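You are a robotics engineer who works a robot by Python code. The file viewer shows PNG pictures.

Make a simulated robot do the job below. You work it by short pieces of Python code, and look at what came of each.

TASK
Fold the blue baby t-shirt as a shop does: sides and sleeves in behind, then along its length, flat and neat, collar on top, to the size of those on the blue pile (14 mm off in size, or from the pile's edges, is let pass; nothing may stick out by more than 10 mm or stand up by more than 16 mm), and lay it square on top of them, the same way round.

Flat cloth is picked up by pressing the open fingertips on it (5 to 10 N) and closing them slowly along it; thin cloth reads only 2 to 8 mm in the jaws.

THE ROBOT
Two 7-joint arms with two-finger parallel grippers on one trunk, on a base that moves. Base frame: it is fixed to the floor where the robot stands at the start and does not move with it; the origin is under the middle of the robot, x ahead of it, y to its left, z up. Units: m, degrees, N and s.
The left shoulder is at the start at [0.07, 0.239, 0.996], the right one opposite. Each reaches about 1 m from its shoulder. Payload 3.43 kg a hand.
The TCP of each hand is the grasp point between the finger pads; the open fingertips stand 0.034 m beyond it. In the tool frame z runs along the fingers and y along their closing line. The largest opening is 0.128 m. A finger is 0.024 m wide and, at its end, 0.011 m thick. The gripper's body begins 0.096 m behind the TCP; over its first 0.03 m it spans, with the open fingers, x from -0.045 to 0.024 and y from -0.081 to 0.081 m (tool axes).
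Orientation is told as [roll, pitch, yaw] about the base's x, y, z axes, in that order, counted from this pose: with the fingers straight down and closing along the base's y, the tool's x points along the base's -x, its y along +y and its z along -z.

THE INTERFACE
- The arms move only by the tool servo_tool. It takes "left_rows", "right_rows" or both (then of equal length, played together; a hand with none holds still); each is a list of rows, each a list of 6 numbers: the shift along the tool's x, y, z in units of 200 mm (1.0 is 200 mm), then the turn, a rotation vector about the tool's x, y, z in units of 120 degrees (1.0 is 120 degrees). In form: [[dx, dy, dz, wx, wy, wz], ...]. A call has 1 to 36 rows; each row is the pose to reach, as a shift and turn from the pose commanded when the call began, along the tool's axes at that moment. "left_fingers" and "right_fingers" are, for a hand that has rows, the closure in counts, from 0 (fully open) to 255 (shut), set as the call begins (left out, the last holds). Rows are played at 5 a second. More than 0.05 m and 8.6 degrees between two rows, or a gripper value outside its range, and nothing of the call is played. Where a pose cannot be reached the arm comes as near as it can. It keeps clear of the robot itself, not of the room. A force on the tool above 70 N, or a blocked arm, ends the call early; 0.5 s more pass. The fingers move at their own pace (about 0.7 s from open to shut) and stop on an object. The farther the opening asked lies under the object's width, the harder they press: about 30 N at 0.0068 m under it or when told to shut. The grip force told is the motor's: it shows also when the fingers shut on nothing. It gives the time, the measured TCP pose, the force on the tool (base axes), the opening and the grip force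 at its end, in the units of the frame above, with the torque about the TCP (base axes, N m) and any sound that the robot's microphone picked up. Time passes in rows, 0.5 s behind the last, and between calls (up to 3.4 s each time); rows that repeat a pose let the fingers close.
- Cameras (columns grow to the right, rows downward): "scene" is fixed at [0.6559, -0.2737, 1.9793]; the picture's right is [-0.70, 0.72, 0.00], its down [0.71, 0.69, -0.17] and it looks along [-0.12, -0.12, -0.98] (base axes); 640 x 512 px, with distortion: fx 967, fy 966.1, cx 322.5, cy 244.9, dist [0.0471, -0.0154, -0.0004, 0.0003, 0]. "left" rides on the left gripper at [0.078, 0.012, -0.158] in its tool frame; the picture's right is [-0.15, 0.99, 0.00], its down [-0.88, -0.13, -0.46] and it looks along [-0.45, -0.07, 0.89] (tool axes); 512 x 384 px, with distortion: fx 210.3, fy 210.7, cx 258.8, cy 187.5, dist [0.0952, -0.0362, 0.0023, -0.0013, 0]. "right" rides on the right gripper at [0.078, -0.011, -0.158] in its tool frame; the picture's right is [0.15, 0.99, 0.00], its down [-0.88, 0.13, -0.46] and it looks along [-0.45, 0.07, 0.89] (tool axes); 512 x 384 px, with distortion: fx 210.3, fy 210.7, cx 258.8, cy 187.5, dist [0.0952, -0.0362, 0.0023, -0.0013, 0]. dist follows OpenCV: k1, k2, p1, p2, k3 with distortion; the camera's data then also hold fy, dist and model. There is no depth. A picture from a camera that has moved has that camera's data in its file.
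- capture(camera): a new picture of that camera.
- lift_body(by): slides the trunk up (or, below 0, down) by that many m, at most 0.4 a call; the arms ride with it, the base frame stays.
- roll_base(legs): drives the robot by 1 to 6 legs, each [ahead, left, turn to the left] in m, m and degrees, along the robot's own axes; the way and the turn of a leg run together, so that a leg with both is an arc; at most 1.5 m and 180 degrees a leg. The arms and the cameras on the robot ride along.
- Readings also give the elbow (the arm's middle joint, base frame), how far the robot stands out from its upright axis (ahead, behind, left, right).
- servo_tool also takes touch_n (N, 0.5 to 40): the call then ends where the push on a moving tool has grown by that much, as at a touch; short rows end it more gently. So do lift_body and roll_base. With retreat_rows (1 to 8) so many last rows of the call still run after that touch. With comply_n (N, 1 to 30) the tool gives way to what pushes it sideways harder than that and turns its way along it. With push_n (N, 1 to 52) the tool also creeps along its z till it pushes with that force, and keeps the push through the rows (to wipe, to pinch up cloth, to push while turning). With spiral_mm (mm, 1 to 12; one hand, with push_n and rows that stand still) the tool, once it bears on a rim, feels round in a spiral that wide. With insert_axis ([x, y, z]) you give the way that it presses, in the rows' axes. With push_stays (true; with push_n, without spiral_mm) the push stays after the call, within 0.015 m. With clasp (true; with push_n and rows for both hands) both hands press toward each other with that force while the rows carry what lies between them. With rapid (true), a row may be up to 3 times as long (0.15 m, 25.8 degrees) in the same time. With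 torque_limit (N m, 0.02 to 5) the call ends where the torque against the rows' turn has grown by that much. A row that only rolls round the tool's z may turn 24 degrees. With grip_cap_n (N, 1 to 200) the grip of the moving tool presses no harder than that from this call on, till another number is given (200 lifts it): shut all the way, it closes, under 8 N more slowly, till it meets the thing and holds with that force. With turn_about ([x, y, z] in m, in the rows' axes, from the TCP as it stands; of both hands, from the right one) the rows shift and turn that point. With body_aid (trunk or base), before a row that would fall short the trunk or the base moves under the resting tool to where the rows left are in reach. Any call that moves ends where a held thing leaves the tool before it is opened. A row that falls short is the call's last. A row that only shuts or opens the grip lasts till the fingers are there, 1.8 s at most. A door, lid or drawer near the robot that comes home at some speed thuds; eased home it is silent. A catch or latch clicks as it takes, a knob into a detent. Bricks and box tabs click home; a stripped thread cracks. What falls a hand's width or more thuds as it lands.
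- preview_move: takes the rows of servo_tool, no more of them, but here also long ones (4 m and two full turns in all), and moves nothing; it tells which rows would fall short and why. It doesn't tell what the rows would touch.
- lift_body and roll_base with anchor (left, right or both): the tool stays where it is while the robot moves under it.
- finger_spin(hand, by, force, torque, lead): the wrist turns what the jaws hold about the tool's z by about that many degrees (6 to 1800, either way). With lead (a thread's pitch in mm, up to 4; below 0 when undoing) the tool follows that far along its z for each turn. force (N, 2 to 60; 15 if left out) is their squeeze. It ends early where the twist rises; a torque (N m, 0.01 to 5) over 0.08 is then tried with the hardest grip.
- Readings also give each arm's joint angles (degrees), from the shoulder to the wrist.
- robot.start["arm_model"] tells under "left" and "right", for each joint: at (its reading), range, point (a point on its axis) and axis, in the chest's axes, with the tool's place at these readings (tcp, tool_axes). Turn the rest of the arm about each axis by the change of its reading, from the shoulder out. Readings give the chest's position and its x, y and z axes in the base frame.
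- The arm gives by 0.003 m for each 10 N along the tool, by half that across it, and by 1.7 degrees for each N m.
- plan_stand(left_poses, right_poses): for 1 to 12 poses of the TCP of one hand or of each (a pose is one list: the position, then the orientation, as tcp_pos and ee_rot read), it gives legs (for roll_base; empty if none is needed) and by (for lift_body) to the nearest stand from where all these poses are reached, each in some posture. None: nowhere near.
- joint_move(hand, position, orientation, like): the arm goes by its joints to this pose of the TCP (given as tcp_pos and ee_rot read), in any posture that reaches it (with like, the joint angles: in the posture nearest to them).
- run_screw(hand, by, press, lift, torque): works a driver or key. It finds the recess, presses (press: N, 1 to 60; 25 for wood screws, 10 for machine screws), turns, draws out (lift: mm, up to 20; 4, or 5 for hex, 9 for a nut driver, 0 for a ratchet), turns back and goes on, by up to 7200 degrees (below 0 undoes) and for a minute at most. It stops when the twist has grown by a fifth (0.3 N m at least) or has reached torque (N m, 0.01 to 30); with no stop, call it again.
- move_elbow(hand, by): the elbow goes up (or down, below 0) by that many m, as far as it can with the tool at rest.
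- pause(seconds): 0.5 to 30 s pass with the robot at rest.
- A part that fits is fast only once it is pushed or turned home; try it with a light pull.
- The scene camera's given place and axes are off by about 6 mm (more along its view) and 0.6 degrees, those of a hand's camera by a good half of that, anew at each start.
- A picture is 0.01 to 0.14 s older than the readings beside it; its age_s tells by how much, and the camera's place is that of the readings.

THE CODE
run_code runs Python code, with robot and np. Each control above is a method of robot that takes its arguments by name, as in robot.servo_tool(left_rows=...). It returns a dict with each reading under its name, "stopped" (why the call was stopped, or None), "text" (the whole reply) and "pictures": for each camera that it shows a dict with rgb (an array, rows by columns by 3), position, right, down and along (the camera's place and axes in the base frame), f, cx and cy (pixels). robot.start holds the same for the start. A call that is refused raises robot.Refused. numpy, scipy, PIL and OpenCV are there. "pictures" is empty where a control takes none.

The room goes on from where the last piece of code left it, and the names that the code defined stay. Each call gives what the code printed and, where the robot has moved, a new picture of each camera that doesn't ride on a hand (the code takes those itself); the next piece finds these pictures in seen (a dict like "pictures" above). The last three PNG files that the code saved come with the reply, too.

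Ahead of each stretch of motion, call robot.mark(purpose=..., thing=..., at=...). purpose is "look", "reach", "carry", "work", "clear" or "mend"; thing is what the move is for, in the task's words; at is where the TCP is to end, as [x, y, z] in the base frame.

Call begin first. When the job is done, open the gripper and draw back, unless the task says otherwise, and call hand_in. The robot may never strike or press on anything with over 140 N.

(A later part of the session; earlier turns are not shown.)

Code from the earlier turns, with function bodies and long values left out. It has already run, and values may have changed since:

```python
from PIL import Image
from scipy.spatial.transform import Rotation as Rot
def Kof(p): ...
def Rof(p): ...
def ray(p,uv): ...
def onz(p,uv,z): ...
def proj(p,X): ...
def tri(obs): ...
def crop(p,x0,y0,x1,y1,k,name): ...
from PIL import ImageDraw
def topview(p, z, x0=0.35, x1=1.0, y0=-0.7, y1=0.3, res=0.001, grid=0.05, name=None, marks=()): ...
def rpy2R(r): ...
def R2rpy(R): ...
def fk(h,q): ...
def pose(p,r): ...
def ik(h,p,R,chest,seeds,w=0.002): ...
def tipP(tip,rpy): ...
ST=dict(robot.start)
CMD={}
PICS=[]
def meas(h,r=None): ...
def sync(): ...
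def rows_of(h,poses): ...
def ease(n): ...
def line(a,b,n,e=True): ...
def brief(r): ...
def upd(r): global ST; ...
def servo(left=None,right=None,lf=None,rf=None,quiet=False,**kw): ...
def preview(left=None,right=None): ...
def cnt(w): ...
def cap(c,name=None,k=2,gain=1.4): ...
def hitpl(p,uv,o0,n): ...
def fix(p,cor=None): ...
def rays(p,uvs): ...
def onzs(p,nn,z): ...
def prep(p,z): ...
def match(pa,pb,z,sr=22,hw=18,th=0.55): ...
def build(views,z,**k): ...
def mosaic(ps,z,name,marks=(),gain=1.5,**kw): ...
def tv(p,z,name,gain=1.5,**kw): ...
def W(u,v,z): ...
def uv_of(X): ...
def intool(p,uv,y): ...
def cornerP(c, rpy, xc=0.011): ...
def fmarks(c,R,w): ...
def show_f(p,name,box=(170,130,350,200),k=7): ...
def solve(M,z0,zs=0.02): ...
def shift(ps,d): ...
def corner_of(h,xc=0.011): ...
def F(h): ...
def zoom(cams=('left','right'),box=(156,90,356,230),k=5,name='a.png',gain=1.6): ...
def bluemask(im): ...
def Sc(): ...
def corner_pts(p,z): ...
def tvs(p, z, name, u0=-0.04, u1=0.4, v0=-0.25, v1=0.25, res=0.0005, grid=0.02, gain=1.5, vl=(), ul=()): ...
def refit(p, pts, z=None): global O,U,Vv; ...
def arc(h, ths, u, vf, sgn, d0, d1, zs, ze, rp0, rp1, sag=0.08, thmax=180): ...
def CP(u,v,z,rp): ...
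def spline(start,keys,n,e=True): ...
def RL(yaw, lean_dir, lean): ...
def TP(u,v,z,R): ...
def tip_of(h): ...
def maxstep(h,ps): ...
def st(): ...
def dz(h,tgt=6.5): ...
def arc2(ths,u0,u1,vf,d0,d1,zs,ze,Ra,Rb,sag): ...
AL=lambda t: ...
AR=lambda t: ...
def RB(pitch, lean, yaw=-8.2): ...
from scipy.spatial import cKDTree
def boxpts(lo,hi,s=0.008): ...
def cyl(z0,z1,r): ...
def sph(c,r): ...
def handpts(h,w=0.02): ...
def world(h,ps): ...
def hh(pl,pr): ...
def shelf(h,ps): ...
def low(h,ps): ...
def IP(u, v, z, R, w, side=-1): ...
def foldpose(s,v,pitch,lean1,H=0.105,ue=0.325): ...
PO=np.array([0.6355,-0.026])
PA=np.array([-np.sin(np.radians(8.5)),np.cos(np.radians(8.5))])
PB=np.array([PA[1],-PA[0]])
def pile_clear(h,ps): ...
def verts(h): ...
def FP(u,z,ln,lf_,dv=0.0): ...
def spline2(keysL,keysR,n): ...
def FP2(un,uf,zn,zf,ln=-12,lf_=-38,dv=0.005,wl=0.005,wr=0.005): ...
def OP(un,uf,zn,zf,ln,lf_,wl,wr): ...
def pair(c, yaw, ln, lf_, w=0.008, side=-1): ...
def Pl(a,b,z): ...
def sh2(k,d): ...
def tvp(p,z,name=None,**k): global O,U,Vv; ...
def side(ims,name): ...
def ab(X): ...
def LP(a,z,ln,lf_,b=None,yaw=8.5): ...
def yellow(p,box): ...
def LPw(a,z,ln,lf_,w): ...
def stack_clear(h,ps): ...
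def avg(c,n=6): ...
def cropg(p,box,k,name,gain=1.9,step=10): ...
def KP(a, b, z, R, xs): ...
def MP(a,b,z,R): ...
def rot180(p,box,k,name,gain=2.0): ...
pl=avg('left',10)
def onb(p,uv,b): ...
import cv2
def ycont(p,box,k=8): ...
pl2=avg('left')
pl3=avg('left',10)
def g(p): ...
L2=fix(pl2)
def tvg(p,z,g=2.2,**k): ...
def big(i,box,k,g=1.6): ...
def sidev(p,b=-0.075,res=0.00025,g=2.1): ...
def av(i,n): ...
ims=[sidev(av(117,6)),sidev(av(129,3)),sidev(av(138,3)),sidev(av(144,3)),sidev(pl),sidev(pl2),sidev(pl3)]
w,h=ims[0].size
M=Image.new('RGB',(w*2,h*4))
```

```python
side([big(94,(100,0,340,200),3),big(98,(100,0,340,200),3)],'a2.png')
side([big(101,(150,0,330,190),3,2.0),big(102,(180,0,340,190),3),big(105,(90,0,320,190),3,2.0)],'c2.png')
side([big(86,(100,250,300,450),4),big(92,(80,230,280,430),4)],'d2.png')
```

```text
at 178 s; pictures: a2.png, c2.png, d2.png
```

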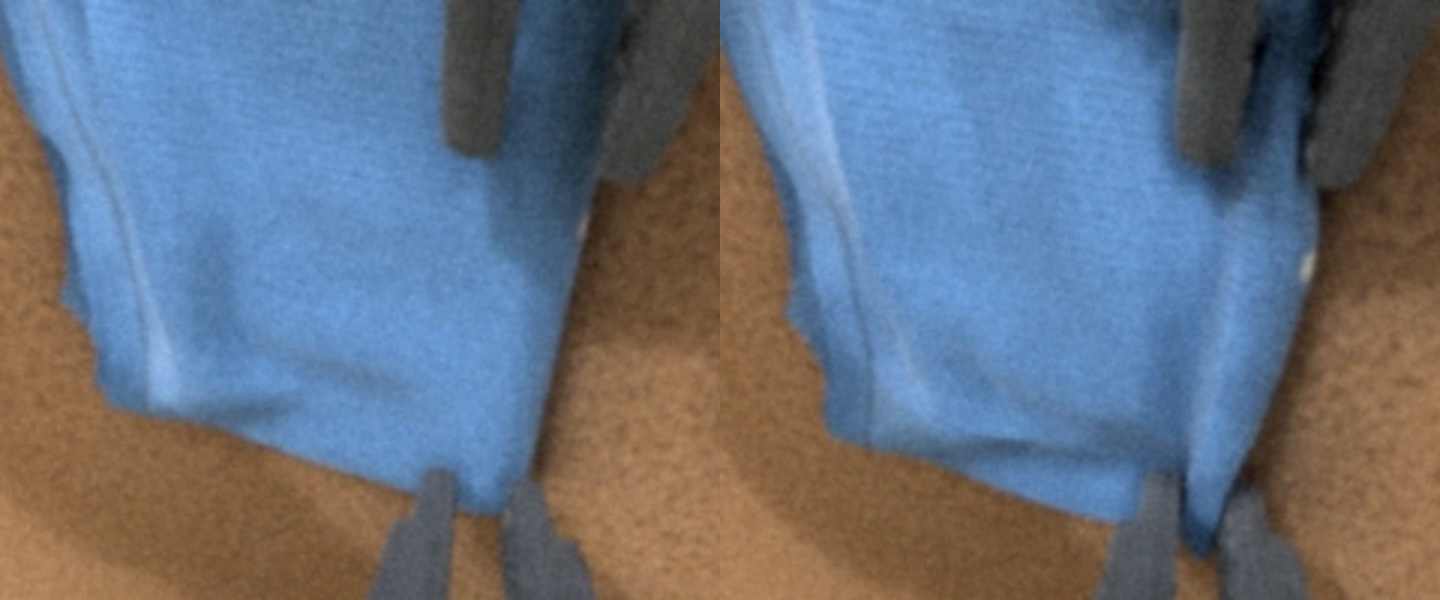

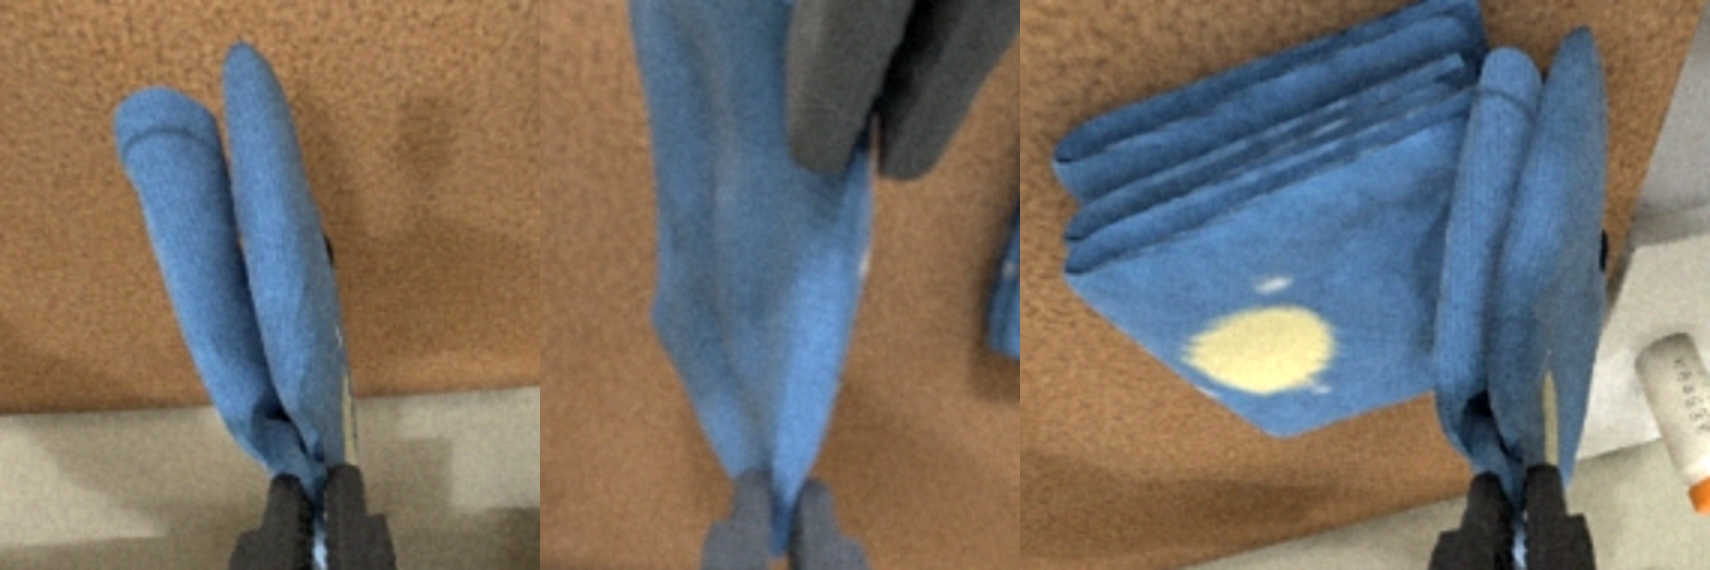

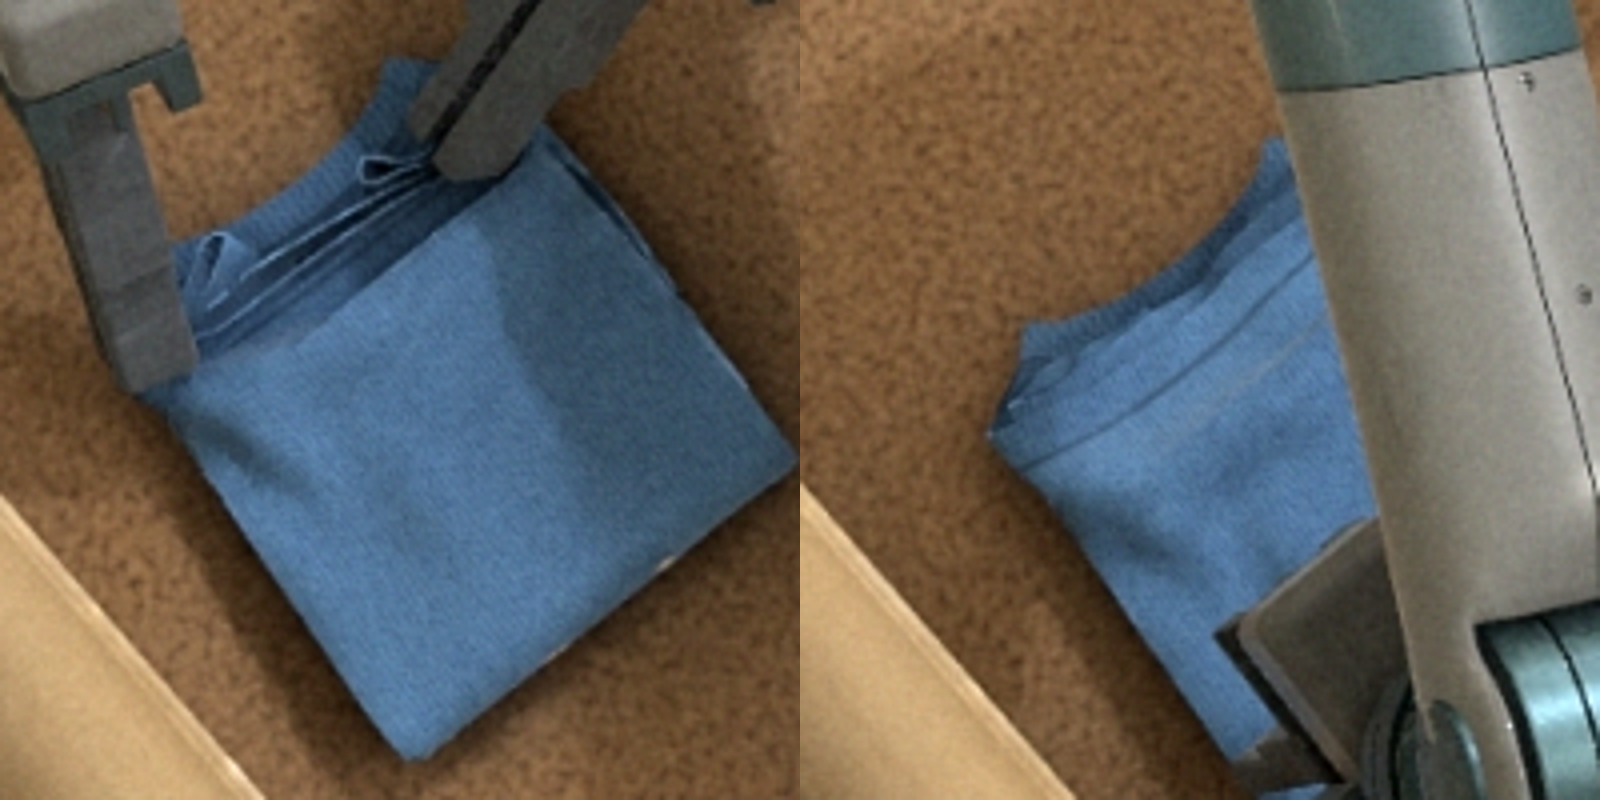

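```python
for yaw in(8.5,-81.5,-171.5):
    for rp in(0,5,10):
        Rq=Rot.from_rotvec(np.r_[PA,0]*np.radians(rp)).as_matrix()@RB(0,0,yaw)
        pR=MP(0.12,-0.054,0.872,Rq);out=[]
        for lp in(-15,-20,-25,-30,-35,-40,-46):
            pL=KP(0.122,-0.066,0.8595,RB(lp,0,8.5),-1)
            XL=world('left',pL);XR=world('right',pR);XL=XL[XL[:,2]>0.93];XR=XR[XR[:,2]>0.93]
            out.append(float(round(cKDTree(XL).query(XR)[0].min(),3)))
        print(yaw,rp,np.round(Rq[:,2],2),out,round(shelf('right',pR),3))
```

```text
8.5 0 [ 0.  0. -1.] [0.001, 0.001, 0.001, 0.003, 0.016, 0.034, 0.054] 0.185
8.5 5 [-0.09 -0.01 -1.  ] [0.001, 0.001, 0.004, 0.016, 0.034, 0.052, 0.066] 0.161
8.5 10 [-0.17 -0.03 -0.98] [0.0, 0.003, 0.015, 0.033, 0.051, 0.064, 0.08] 0.139
-81.5 0 [ 0.  0. -1.] [0.001, 0.001, 0.001, 0.001, 0.002, 0.006, 0.017] 0.154
-81.5 5 [-0.09 -0.01 -1.  ] [0.001, 0.001, 0.002, 0.002, 0.004, 0.014, 0.026] 0.141
-81.5 10 [-0.17 -0.03 -0.98] [0.001, 0.001, 0.001, 0.003, 0.008, 0.019, 0.032] 0.132
-171.5 0 [ 0.  0. -1.] [0.002, 0.002, 0.004, 0.008, 0.02, 0.032, 0.045] 0.133
-171.5 5 [-0.09 -0.01 -1.  ] [0.002, 0.004, 0.008, 0.02, 0.031, 0.043, 0.057] 0.116
-171.5 10 [-0.17 -0.03 -0.98] [0.004, 0.008, 0.019, 0.031, 0.043, 0.054, 0.068] 0.101
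at 178 s; pictures: none, as the robot has not moved
```

```python
import scipy.linalg as sla, time
class Sim:
    def __init__(s,B=4e-6,muc=0.6,mur=0.6,muf=1.0,t=0.0035,h=0.003,w=3.5,ktie=0.0):
        s.B,s.muc,s.mur,s.muf,s.t,s.h,s.w,s.ktie=B,muc,mur,muf,t,h,w,ktie
        def arc_(c,r,a0,a1):a=np.linspace(a0,a1,30);return np.c_[c[0]+r*np.cos(a),c[1]+r*np.sin(a)]
        def res(P):
            d=np.r_[0,np.cumsum(np.linalg.norm(np.diff(P,axis=0),axis=1))];q=np.arange(0,d[-1],h);return np.c_[np.interp(q,d,P[:,0]),np.interp(q,d,P[:,1])]
        z0=t/2;r=0.0045
        lo=res(np.vstack([[-0.040,z0+1.3*t],[-0.06,z0+2*r],arc_((-0.079,z0+r),r,np.pi/2,1.5*np.pi),arc_((0.075,z0+r),r,-np.pi/2,np.pi/2),[0.055,z0+2*r],[0.030,z0+1.3*t]]))
        z1=z0+2*r+t*1.05;z2=z1+t*1.05;z3=z1+0.0115
        up=res(np.vstack([[0.045,z1],arc_((-0.067,(z1+z3)/2),(z3-z1)/2,1.5*np.pi,np.pi/2),arc_((0.069,(z2+z3)/2),(z3-z2)/2,np.pi/2,-np.pi/2),[-0.045,z2]]))
        s.x=np.vstack([lo,up]);s.n1=len(lo);N=s.N=len(s.x)
        s.seg=np.array([i for i in range(N-1) if i!=s.n1-1]);mid=[i for i in range(1,N-1) if i not in(s.n1-1,s.n1)]
        D=np.zeros((len(mid),N))
        for k,i in enumerate(mid):D[k,i-1:i+2]=[1,-2,1]
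        s.K=np.kron(D.T@D*B/h**3,np.eye(2));s.ks=300/h;s.kc=1e7
        I=np.arange(N)[:,None];J=s.seg[None,:];s.ok=~(((I<s.n1)==(J<s.n1))&(abs(I-J-.5)<3))
        s.obs={'pile':np.array([0.0025,-0.02,0,0.0755,0.02])};s.x0=None;s.fr=[]
    def cands(s,x):
        c=(x[s.seg]+x[s.seg+1])/2;d=np.linalg.norm(x[:,None]-c[None],axis=2);s.ci,cj=np.nonzero((d<s.t+0.0045)&s.ok);s.cj=s.seg[cj]
    def contacts(s,x):
        i,j=s.ci,s.cj;e=x[j+1]-x[j];ur=((x[i]-x[j])*e).sum(1)/(e*e).sum(1);u=np.clip(ur,0,1);v=x[i]-x[j]-u[:,None]*e;d=np.linalg.norm(v,axis=1)
        m=d<s.t;out=[(np.c_[i[m],j[m],j[m]+1],np.c_[np.ones(m.sum()),-(1-u[m]),-u[m]],v[m]/d[m,None],s.t-d[m],None)]
        for k,o in s.obs.items():
            c,sn=np.cos(o[2]),np.sin(o[2]);R=np.array([[c,-sn],[sn,c]]);p=(x-o[:2])@R;q=abs(p)-(o[3:5]-0.0015);qo=np.maximum(q,0);nq=np.linalg.norm(qo,axis=1)
            d=nq+np.minimum(q.max(1),0)-0.0015;m=np.nonzero(d<s.t/2)[0]
            if len(m)==0:continue
            n=np.where(nq[m,None]>0,qo[m]/(nq[m,None]+1e-15),(q[m]==q[m].max(1,keepdims=True))*1.0)*np.sign(p[m])@R.T
            out.append((np.c_[m,m,m],np.tile([1.,0,0],(len(m),1)),n,s.t/2-d[m],k))
        return out
    def E(s,x,hess=False):
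        N=s.N;xf=x.ravel();Kx=s.K@xf;dx=x-s.xp;kv=2.0
        e=x[s.seg+1]-x[s.seg];l=np.linalg.norm(e,axis=1)
        En=.5*xf@Kx+s.w*s.h*x[:,1].sum()+.5*s.ks*((l-s.h)**2).sum()+.5*kv*(dx*dx).sum()*s.visc
        if s.x0 is not None:En+=.5*s.ktie*((x-s.x0)[:,0]**2).sum()
        T=[];tt=e/l[:,None];ix=np.c_[s.seg,s.seg+1,s.seg];W=np.tile([-1.,1,0],(len(l),1))
        if hess:T+=[(ix,W,tt,s.ks*(l-s.h),np.full(len(l),s.ks)),(ix,W,tt[:,::-1]*[-1,1],0*l,np.maximum(s.ks*(l-s.h)/l,0))]
        for ix,W,n,p,k in s.contacts(x):
            En+=s.kc/3*(p**3).sum()
            if hess:T.append((ix,W,n,-s.kc*p*p,2*s.kc*p))
        eps=4e-6
        for ix,W,tn,f,u0 in s.fr:
            u=((dx[ix]*W[...,None]).sum(1)*tn).sum(1)-u0;r=np.sqrt(u*u+eps*eps);En+=(f*r).sum()
            if hess:T.append((ix,W,tn,f*u/r,f/r))
        if not hess:return En
        g=Kx+kv*s.visc*dx.ravel();g[1::2]+=s.w*s.h;H=s.K+np.eye(2*N)*kv*s.visc
        if s.x0 is not None:g[0::2]+=s.ktie*(x-s.x0)[:,0];H[np.arange(0,2*N,2),np.arange(0,2*N,2)]+=s.ktie
        ix=np.vstack([t[0] for t in T]);J=np.vstack([(t[1][...,None]*t[2][:,None,:]).reshape(-1,6) for t in T]);gg=np.concatenate([t[3] for t in T]);hh_=np.concatenate([t[4] for t in T])
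        dof=(ix[...,None]*2+[0,1]).reshape(-1,6);g+=np.bincount(dof.ravel(),(J*gg[:,None]).ravel(),2*N)
        H+=np.bincount((dof[:,:,None]*2*N+dof[:,None,:]).ravel(),(J[:,:,None]*J[:,None,:]*hh_[:,None,None]).ravel(),4*N*N).reshape(2*N,2*N)
        return En,g,H
    def step(s,obs={},visc=0.3,outer=2,it=7):
        s.visc=visc;s.xp=s.x.copy();old={k:v.copy() for k,v in s.obs.items()};s.cands(s.x);cs=s.contacts(s.x);s.obs.update(obs);x=s.x.copy()
        for o in range(outer):
            s.fr=[]
            for ix,W,n,p,k in cs:
                tn=n[:,::-1]*[-1,1];u0=0
                if k is not None and k in old:
                    a,b=old[k],s.obs[k];rel=s.xp[ix[:,0]]-a[:2];u0=((b[:2]-a[:2]+(b[2]-a[2])*rel[:,::-1]*[-1,1])*tn).sum(1)
                s.fr.append((ix,W,tn,(s.muc if k is None else s.mur if k=='pile' else s.muf)*s.kc*p*p,u0))
            for _ in range(it):
                En,g,H=s.E(x,True);d=-sla.cho_solve(sla.cho_factor(H,check_finite=False),g,check_finite=False).reshape(-1,2);m=abs(d).max();al=min(1,0.0008/(m+1e-12))
                while al>1e-4 and s.E(x+al*d)>En:al*=.5
                x=x+al*d
                if m<2e-6:break
            s.cands(x);cs=s.contacts(x)
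        s.x=x;s.F={k:float((s.kc*p*p).sum()) for _,_,_,p,k in cs if k}
    def img(s,txt=''):
        k=3200;I=Image.new('RGB',(640,220),'white');d=ImageDraw.Draw(I);f=lambda P:[((p[0]+0.11)*k,190-p[1]*k) for p in P]
        for o in s.obs.values():
            c,sn=np.cos(o[2]),np.sin(o[2]);d.polygon(f(o[:2]+(np.array([[1,1],[1,-1],[-1,-1],[-1,1]])*o[3:5])@np.array([[c,sn],[-sn,c]])),fill='gray')
        d.line(f(s.x[:s.n1]),fill='red',width=4);d.line(f(s.x[s.n1:]),fill='blue',width=4)
        d.text((4,4),txt+' '+s.info(),fill='black');return I
    def info(s):
        a,b=s.x[:s.n1],s.x[s.n1:];return 'hem %.1f %.1f top %.1f %.1f h %.1f tip %.1f'%tuple(1e3*np.array([a[:,0].min()-s.t/2,a[:,0].max()+s.t/2,b[:,0].min()-s.t/2,b[:,0].max()+s.t/2,b[:,1].max()+s.t/2,a[0,0]]))
t0=time.time();S0=Sim();ims=[S0.img('init')]
for i in range(40):S0.step(visc=1 if i<15 else .3)
ims.append(S0.img('rest'));print(S0.N,time.time()-t0,S0.info())
def sheet(ims,name,nc=3):
    M=Image.new('RGB',(640*nc,220*((len(ims)+nc-1)//nc)),'white')
    for k,I in enumerate(ims):M.paste(I,((k%nc)*640,(k//nc)*220))
    M.save(name)
sheet(ims,'s0.png',2)
```

```text
221 0.860661506652832 hem -85.3 81.4 top -74.8 73.4 h 21.8 tip -39.7
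at 178 s; pictures: s0.png
```

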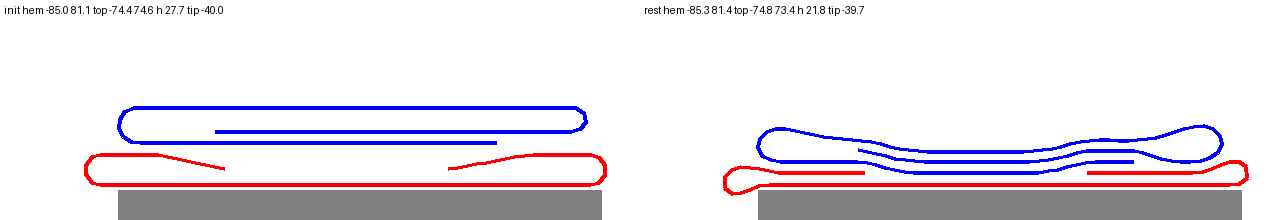

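```python
import copy
def fing(b,z,pitch,edge):
    # box 24 mm wide; (b,z) is its tip edge on the +b side (edge=1), the -b side (-1) or the middle (0); pitch<0: wrist toward -b
    th=-np.radians(pitch);R=np.array([[np.cos(th),-np.sin(th)],[np.sin(th),np.cos(th)]]);c=np.array([b,z])+R@np.array([-0.012*edge,0.04]);return np.r_[c,th,0.012,0.04]
def play(S,paths,ds=0.0008,settle=4):
    # paths: name -> (edge,[ (b,z,pitch), ...]) same count of keys
    n=len(next(iter(paths.values()))[1])
    for k in range(n-1):
        m=max(int(max(np.hypot(*(np.array(P[k+1][:2])-P[k][:2]))+abs(P[k+1][2]-P[k][2])*0.0004 for e,P in paths.values())/ds),1)
        for i in range(1,m+1):S.step({nm:fing(*(np.array(P[k])+(np.array(P[k+1])-P[k])*i/m),e) for nm,(e,P) in paths.items()})
    for i in range(settle):S.step()
def rest(**k):
    S=Sim(**k)
    for i in range(50):S.step(visc=1 if i<15 else .3)
    S.x0=S.x.copy();return S
ims=[];t0=time.time()
for k in(dict(B=4e-6),dict(B=1.2e-5),dict(B=3e-5),dict(B=1.2e-5,muc=1.0,mur=0.7),dict(B=1.2e-5,muc=0.4,mur=0.7,muf=0.6)):
    S=rest(**k);ims.append(S.img(str(k)))
    play(S,{'L':(1,[(-0.095,-0.012,-10),(-0.087,-0.0105,-10),(-0.0775,-0.0015,-10),(-0.063,0.002,-10)])});ims.append(S.img('push'))
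    play(S,{'L':(1,[(-0.063,0.002,-10),(-0.095,0.004,-10)])},settle=15);ims.append(S.img('out'))
print(time.time()-t0);sheet(ims,'s1.png')
```

```text
24.002631187438965
at 178 s; pictures: s1.png
```

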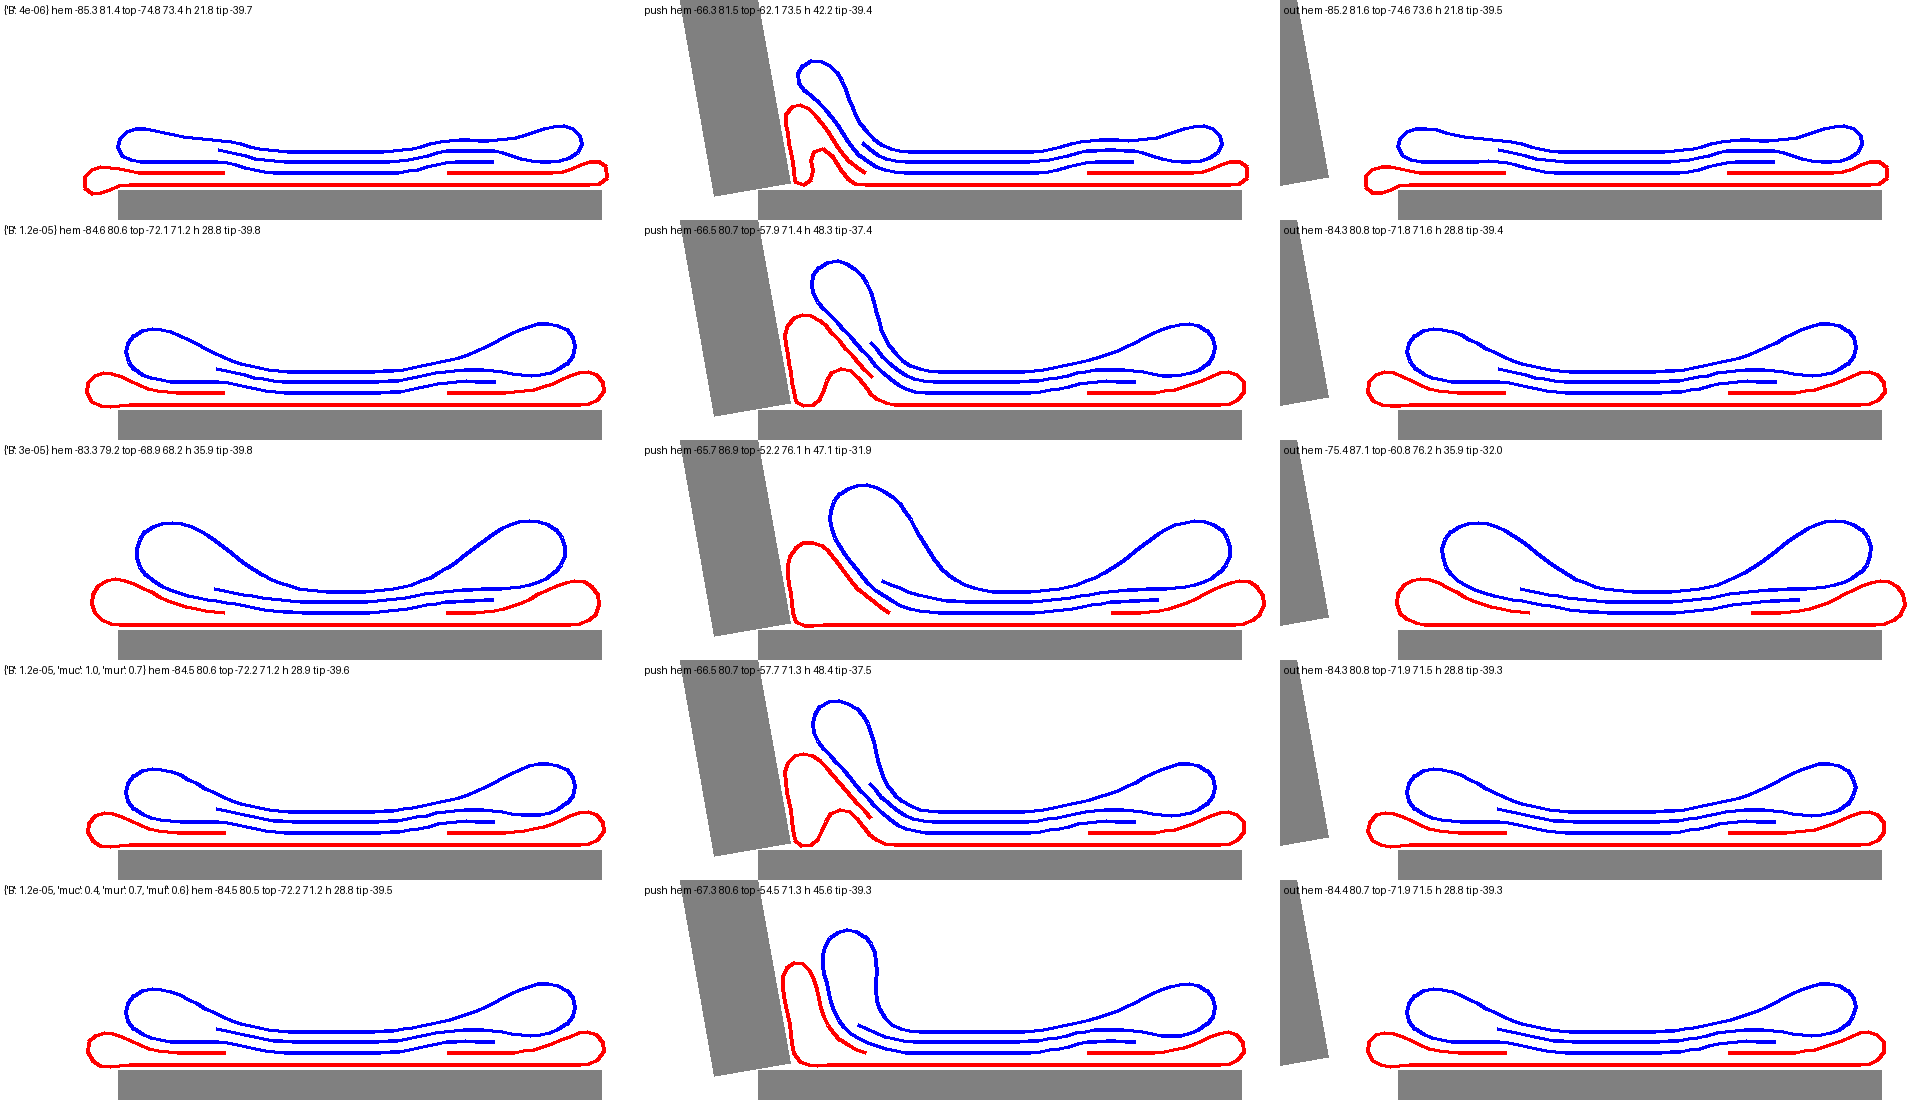

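```python
PAR=[dict(B=8e-6,muc=0.6,mur=0.6,muf=1.0),dict(B=8e-6,muc=1.0,mur=0.7,muf=1.2),dict(B=8e-6,muc=0.4,mur=0.7,muf=0.6)]
RS=[rest(**k) for k in PAR]
def wallpress(S,wb=-0.066,wp=-35,pb=-0.066,drag=0.0,zp=0.016,ims=None):
    S=copy.deepcopy(S)
    play(S,{'L':(1,[(-0.092,-0.008,wp),(-0.078,0.001,wp),(wb,0.002,wp)])})
    if ims is not None:ims.append(S.img('wall'))
    play(S,{'R':(-1,[(pb,0.05,0),(pb,0.036,0),(pb+drag,zp,0)])})
    if ims is not None:ims.append(S.img('press %.1f'%S.F.get('R',0)))
    play(S,{'R':(-1,[(pb+drag,zp,0),(pb+drag,0.05,0)])},ds=0.0012)
    play(S,{'L':(1,[(wb,0.002,wp),(-0.092,0.003,wp)])},ds=0.0012,settle=12)
    if ims is not None:ims.append(S.img('out'))
    return S
ims=[];t0=time.time()
for S in RS:
    for drag in(0,0.02):wallpress(S,drag=drag,ims=ims)
print(time.time()-t0);sheet(ims,'s2.png')
```

```text
35.62530755996704
at 178 s; pictures: s2.png
```

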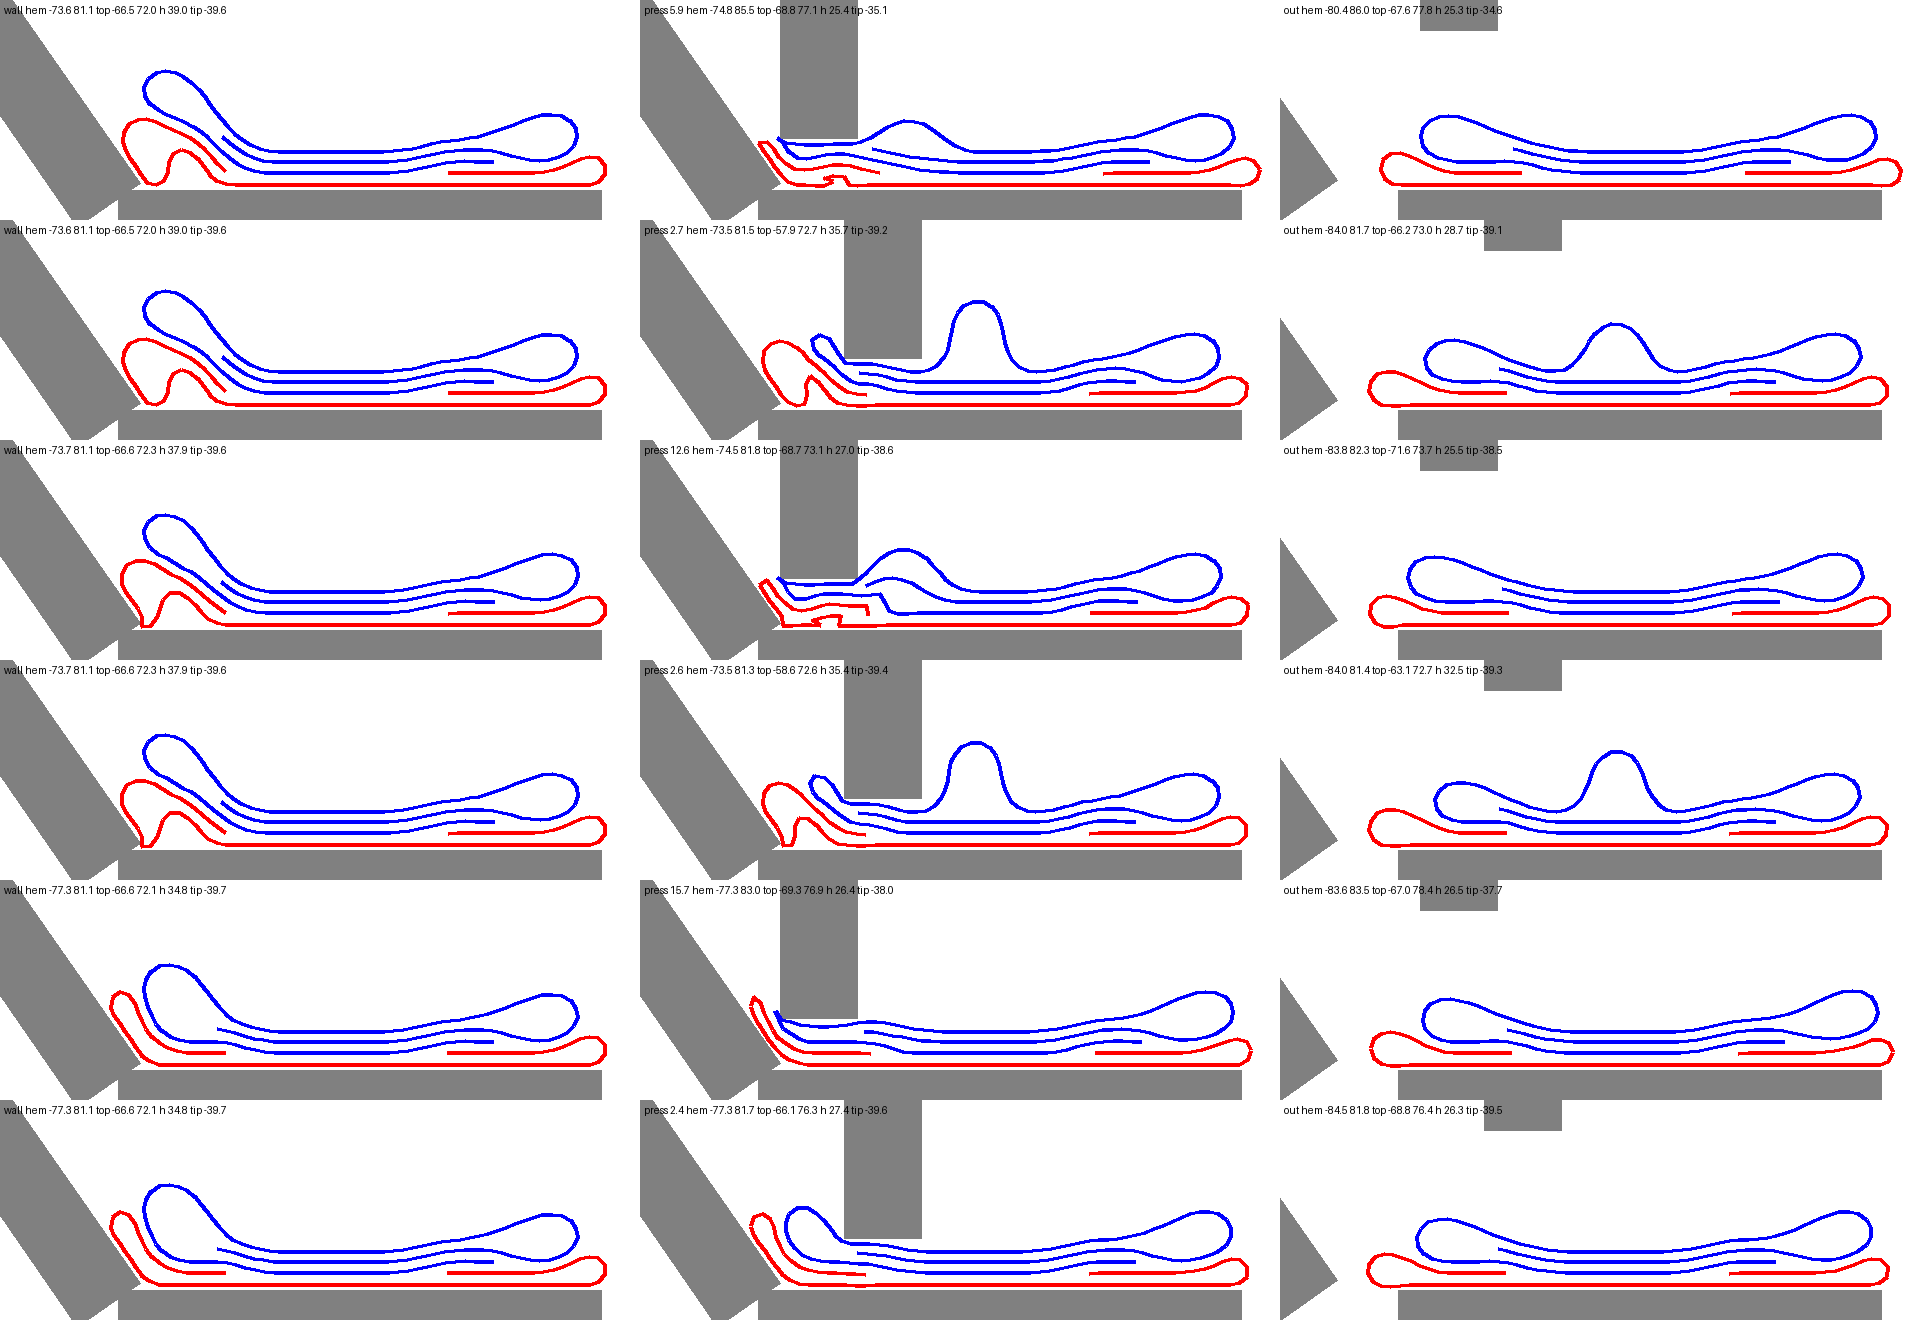

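```python
import os;print(os.cpu_count())
def run1(S,e,keys,ims=None,shots=(),ds=0.0008):
    S=copy.deepcopy(S)
    for k in range(len(keys)-1):
        play(S,{'L':(e,keys[k:k+2])},settle=0 if k<len(keys)-2 else 12,ds=ds)
        if ims is not None and k in shots:ims.append(S.img('k%d F %.1f'%(k,S.F.get('L',0))))
    if ims is not None:ims.append(S.img('out'))
    return S
ims=[];t0=time.time()
for S in RS:
    run1(S,1,[(-0.075,0.03,0),(-0.075,0.0085,0),(-0.05,0.0085,0),(-0.05,0.012,0),(-0.095,0.016,0)],ims,(0,1))
    run1(S,1,[(-0.085,0.025,-20),(-0.078,0.012,-20),(-0.05,0.012,-20),(-0.095,0.016,-20)],ims,(0,1))
print(time.time()-t0);sheet(ims,'s3.png')
```

```text
2
28.565606832504272
at 178 s; pictures: s3.png
```

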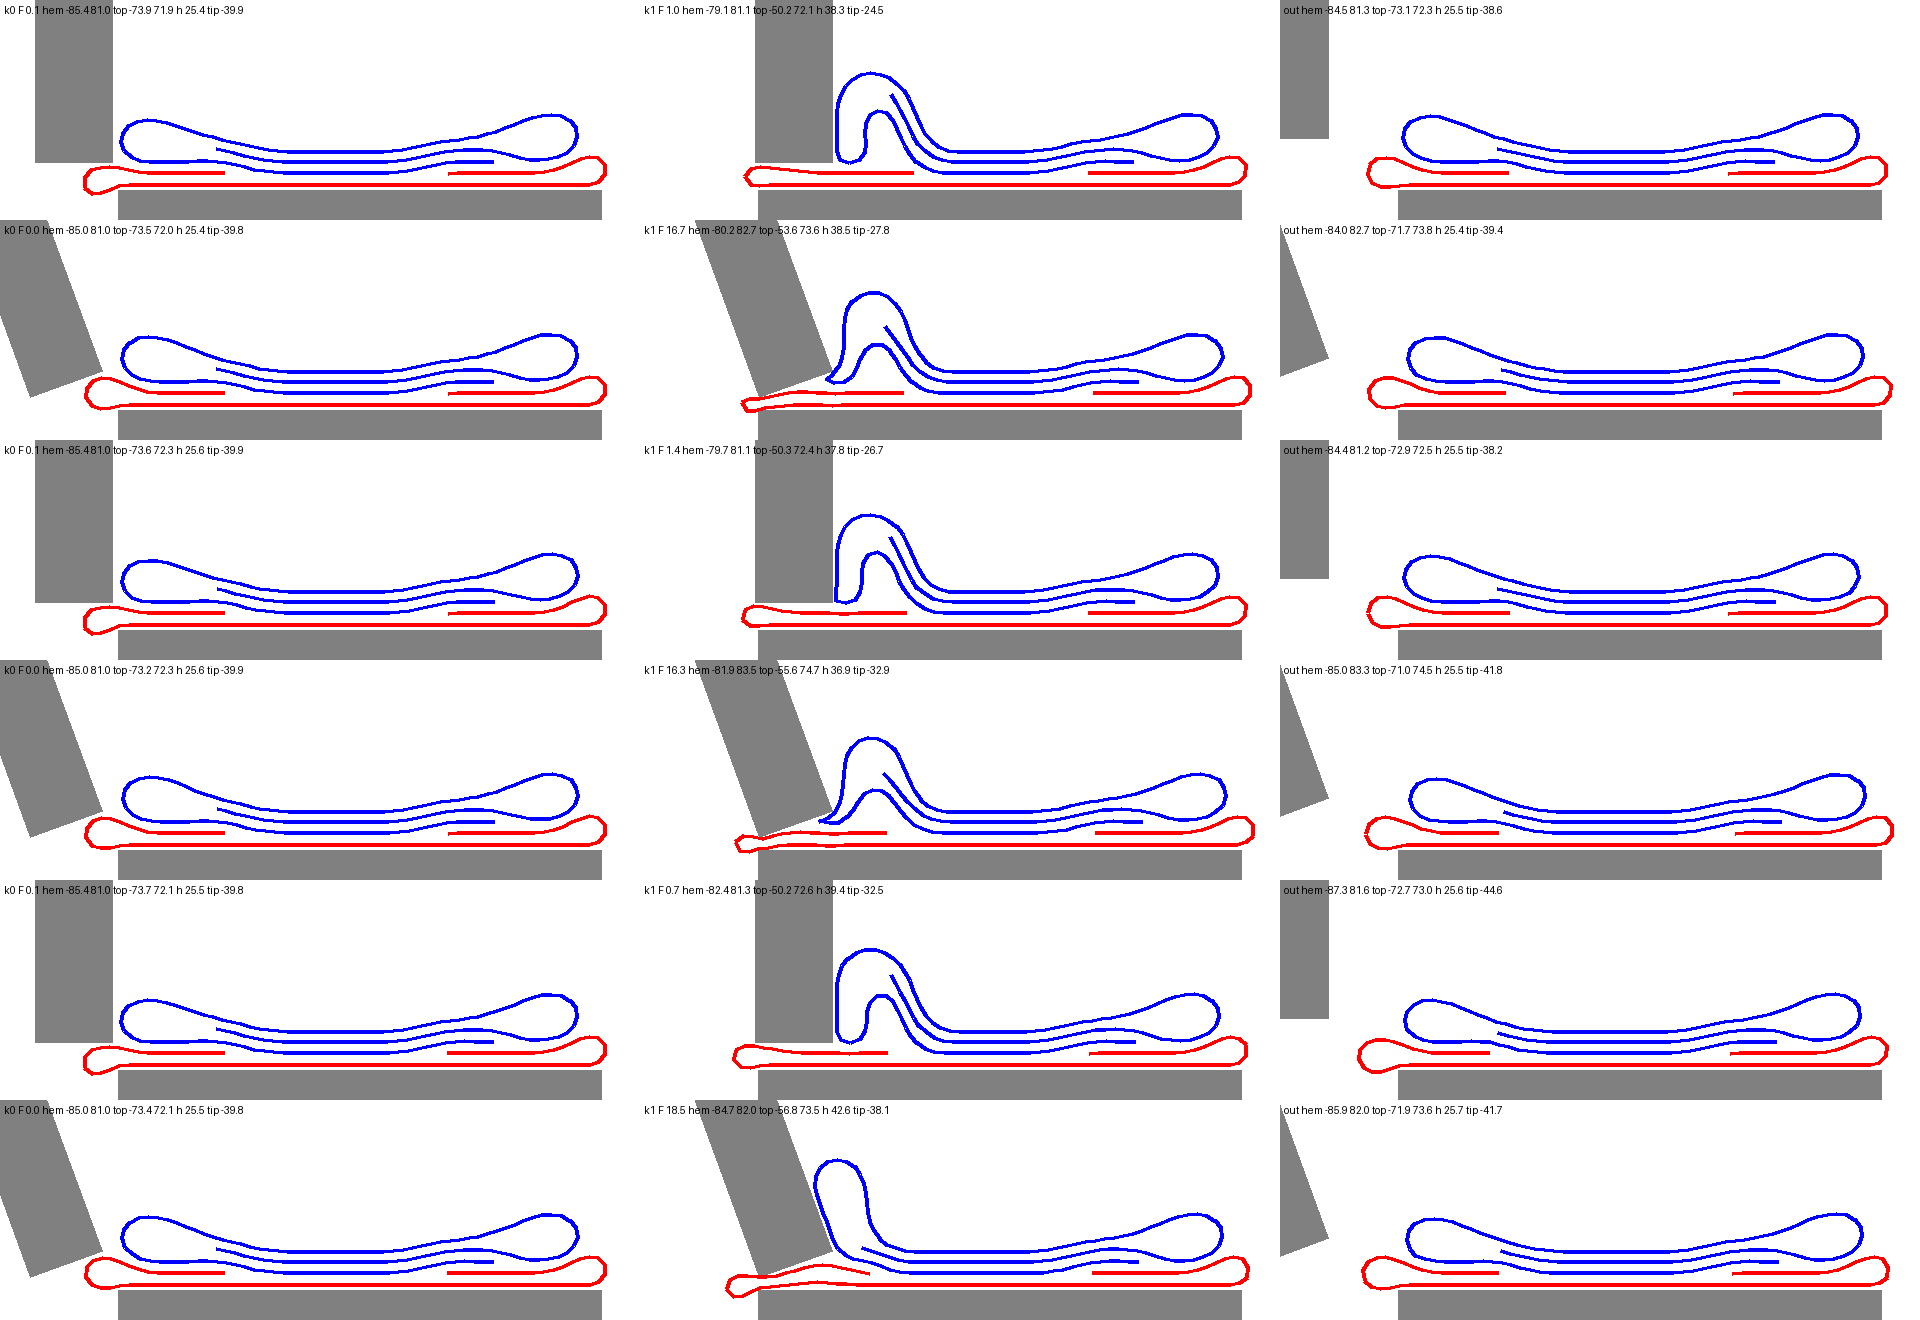

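```python
ims=[];t0=time.time()
for S in RS:
    for zz,be,p in((0.0075,-0.045,0),(0.0095,-0.045,0),(0.0075,-0.045,8)):
        run1(S,1,[(-0.075,0.016,p),(-0.075,zz,p),(be,zz,p),(be-0.002,0.022,p),(-0.062,0.04,p),(-0.09,0.05,p)],ims,(1,2))
print(time.time()-t0);sheet(ims,'s4.png')
```

```text
47.16160345077515
at 178 s; pictures: s4.png
```

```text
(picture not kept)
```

```python
RLv=RB(0,0,9.5)
def backstop(a,b,z,R):
    # lowest tip corner at height z, near face at b (shut fingers)
    p,_=MP(a,b+0.012,z,R);low_=min((p+R@np.array([sx*0.012,sy*0.013,0.034]))[2] for sx in(-1,1) for sy in(-1,1));return (p+[0,0,z-low_],R)
for ln in(-15,-20,-25,-30,-35):
    R_=RB(0,ln,9.5);pR=backstop(0.125,0.0755,0.864,R_)
    print(ln,R_[:,2].round(2),[float(round(hh(KP(0.124,b,z,RLv,-1),pR),3)) for b,z in((-0.081,0.90),(-0.081,0.8635),(-0.051,0.8635),(-0.053,0.88),(-0.062,0.90))],round(shelf('right',pR),3))
```

```text
-15 [-0.04  0.26 -0.97] [0.041, 0.043, 0.025, 0.023, 0.027] 0.031
-20 [-0.06  0.34 -0.94] [0.051, 0.052, 0.025, 0.027, 0.036] 0.026
-25 [-0.07  0.42 -0.91] [0.055, 0.055, 0.025, 0.027, 0.036] 0.021
-30 [-0.08  0.49 -0.87] [0.055, 0.055, 0.025, 0.027, 0.036] 0.017
-35 [-0.09  0.57 -0.82] [0.058, 0.058, 0.031, 0.033, 0.041] 0.013
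at 178 s; pictures: none, as the robot has not moved
```

```python
RBk=RB(0,-18,9.5)
B=spline(CMD['right'],[backstop(0.114,0.080,0.915,RB(0,-12,9.5)),backstop(0.122,0.085,0.875,RBk),backstop(0.125,0.0755,0.8645,RBk)],11);B+=[B[-1]]*5
A=spline(CMD['left'],[KP(0.124,-0.092,0.905,RB(-16,0,9.5),-1),KP(0.124,-0.0825,0.885,RLv,-1),KP(0.124,-0.081,0.872,RLv,-1),KP(0.124,-0.0805,0.8635,RLv,-1)],14);A+=[A[-1]]*2
print(maxstep('left',A),maxstep('right',B),min(hh(a,b) for a,b in zip(A,B)),min(shelf('right',b) for b in B))
S_=line(A[-1],KP(0.124,-0.050,0.8635,RLv,-1),6)
pv=preview(left=A+S_,right=B+[B[-1]]*6)['text']
assert min(hh(a,b) for a,b in zip(A,B))>0.02 and min(shelf('right',b) for b in B)>0.017 and 'every row' in pv and maxstep('left',A)[1]<8.5
robot.mark(purpose='mend',thing='blue baby t-shirt (tuck in the hem corner)',at=A[-1][0].tolist())
r=servo(left=A,right=B,lf=cnt(0.005),rf=cnt(0.003));st()
pl4=avg('left');pr4=avg('right')
Image.fromarray(np.clip(pr4['rgb']*1.6,0,255).astype('u1')).resize((1024,768),Image.BICUBIC).save('r4.png')
Image.fromarray(np.clip(pl4['rgb']*1.7,0,255).astype('u1')).resize((1024,768),Image.BICUBIC).save('l4.png')
```

```text
(np.float64(0.012), np.float64(4.9)) (np.float64(0.012), np.float64(2.4)) 0.046811245044169725 0.01905852745289105
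every row is in reach
t 180.9 stopped None
  left [0.5265, 0.0828, 0.8979] [-0.1, -0.1, 9.5] F [0.1, 0.1, -0.7] w 0.0046 g 0.1 q [116.2, 26.9, -101.8, 109.8, 111.8, -82.8, 88.3] el [0.426, 0.406, 1.166]
  right [0.705, 0.099, 0.9006] [17.7, 0.1, 9.5] F [1.3, -0.2, 0.4] w 0.0038 g 0.1 q [98.0, 2.3, -82.0, 56.1, -75.7, 88.5, -133.6] el [0.495, -0.223, 1.062]
  chest [0.0042, -0.0011, 0.9966] ["left joints allow a turn about the tool's z of: [260.0, -110.0]", "right joints allow a turn about the tool's z of: [330.0, -30.0]"]
{'left': ([-1.3, 0.1, 2.6], 0.0046, 0.1, [-0.2081, -0.2378, 0.0649]), 'right': ([1.0, 0.0, 0.5], 0.0038, 0.1, [-0.2596, -0.0667, 0.0692])} None
at 182 s; pictures: scene, r4.png, l4.png
```

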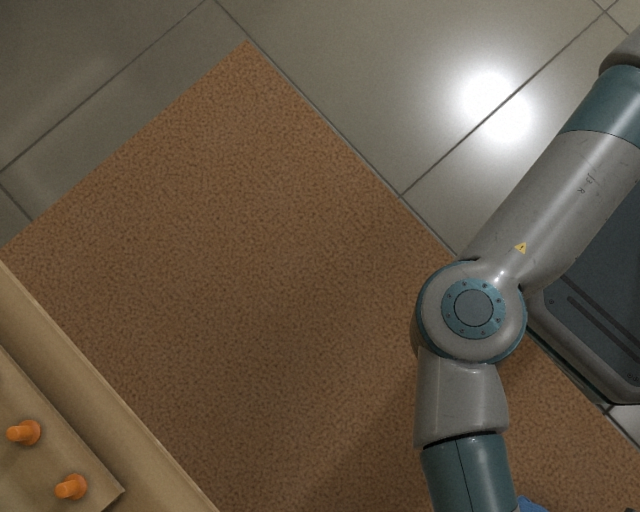

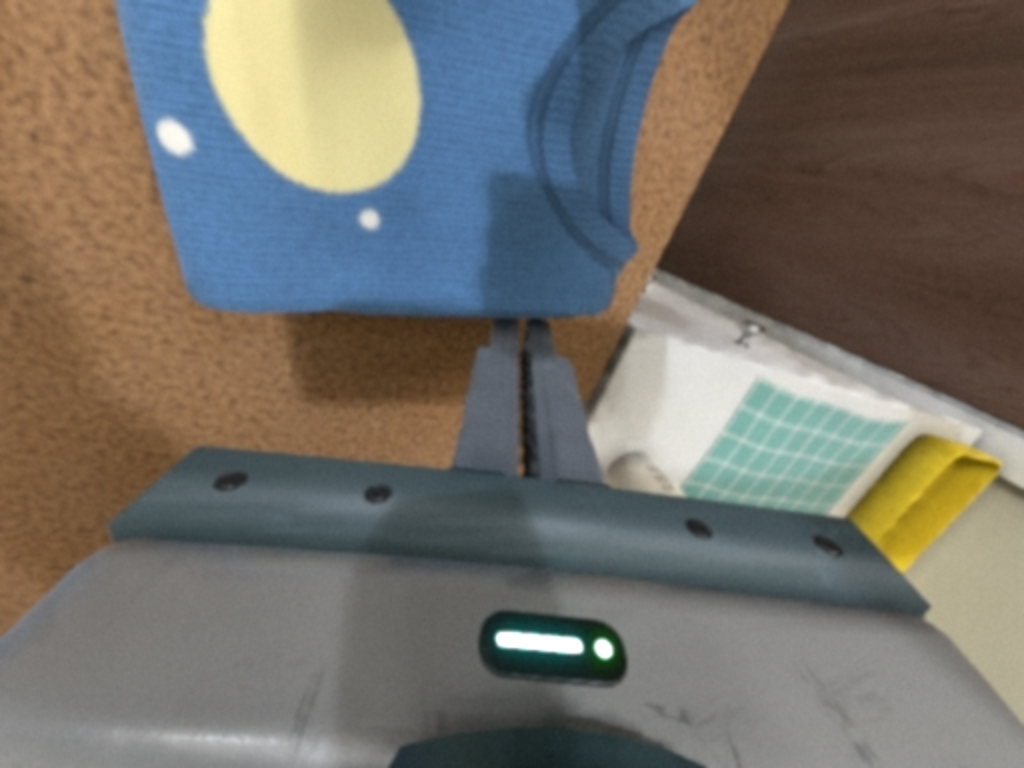

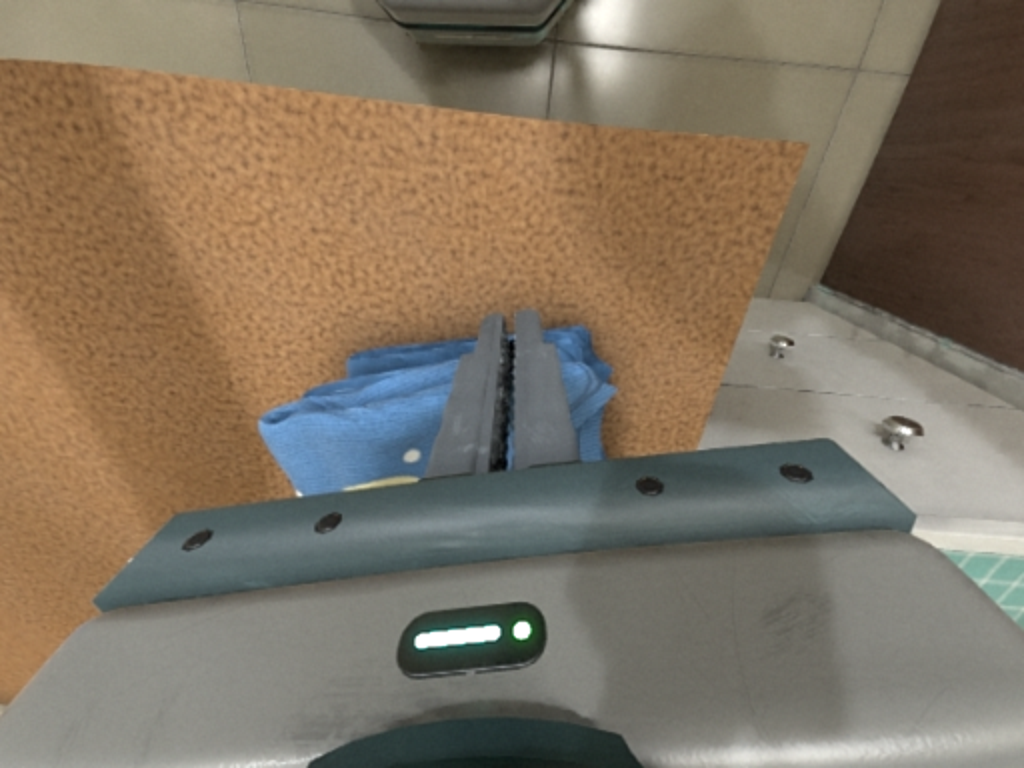

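```python
rot180(pl4,(120,140,320,255),7,'l4z.png',2.0)
print(ST['left_ft_force'],ST.get('left_ft_torque'),ST['right_ft_force'])
for n in('left',):print(ab(tip_of(n)))
```

```text
[0.1, 0.1, -0.7] [-0.02, 0.05, 0.0] [1.3, -0.2, 0.4]
[ 0.1237 -0.0917  0.8639]
at 182 s; pictures: l4z.png
```

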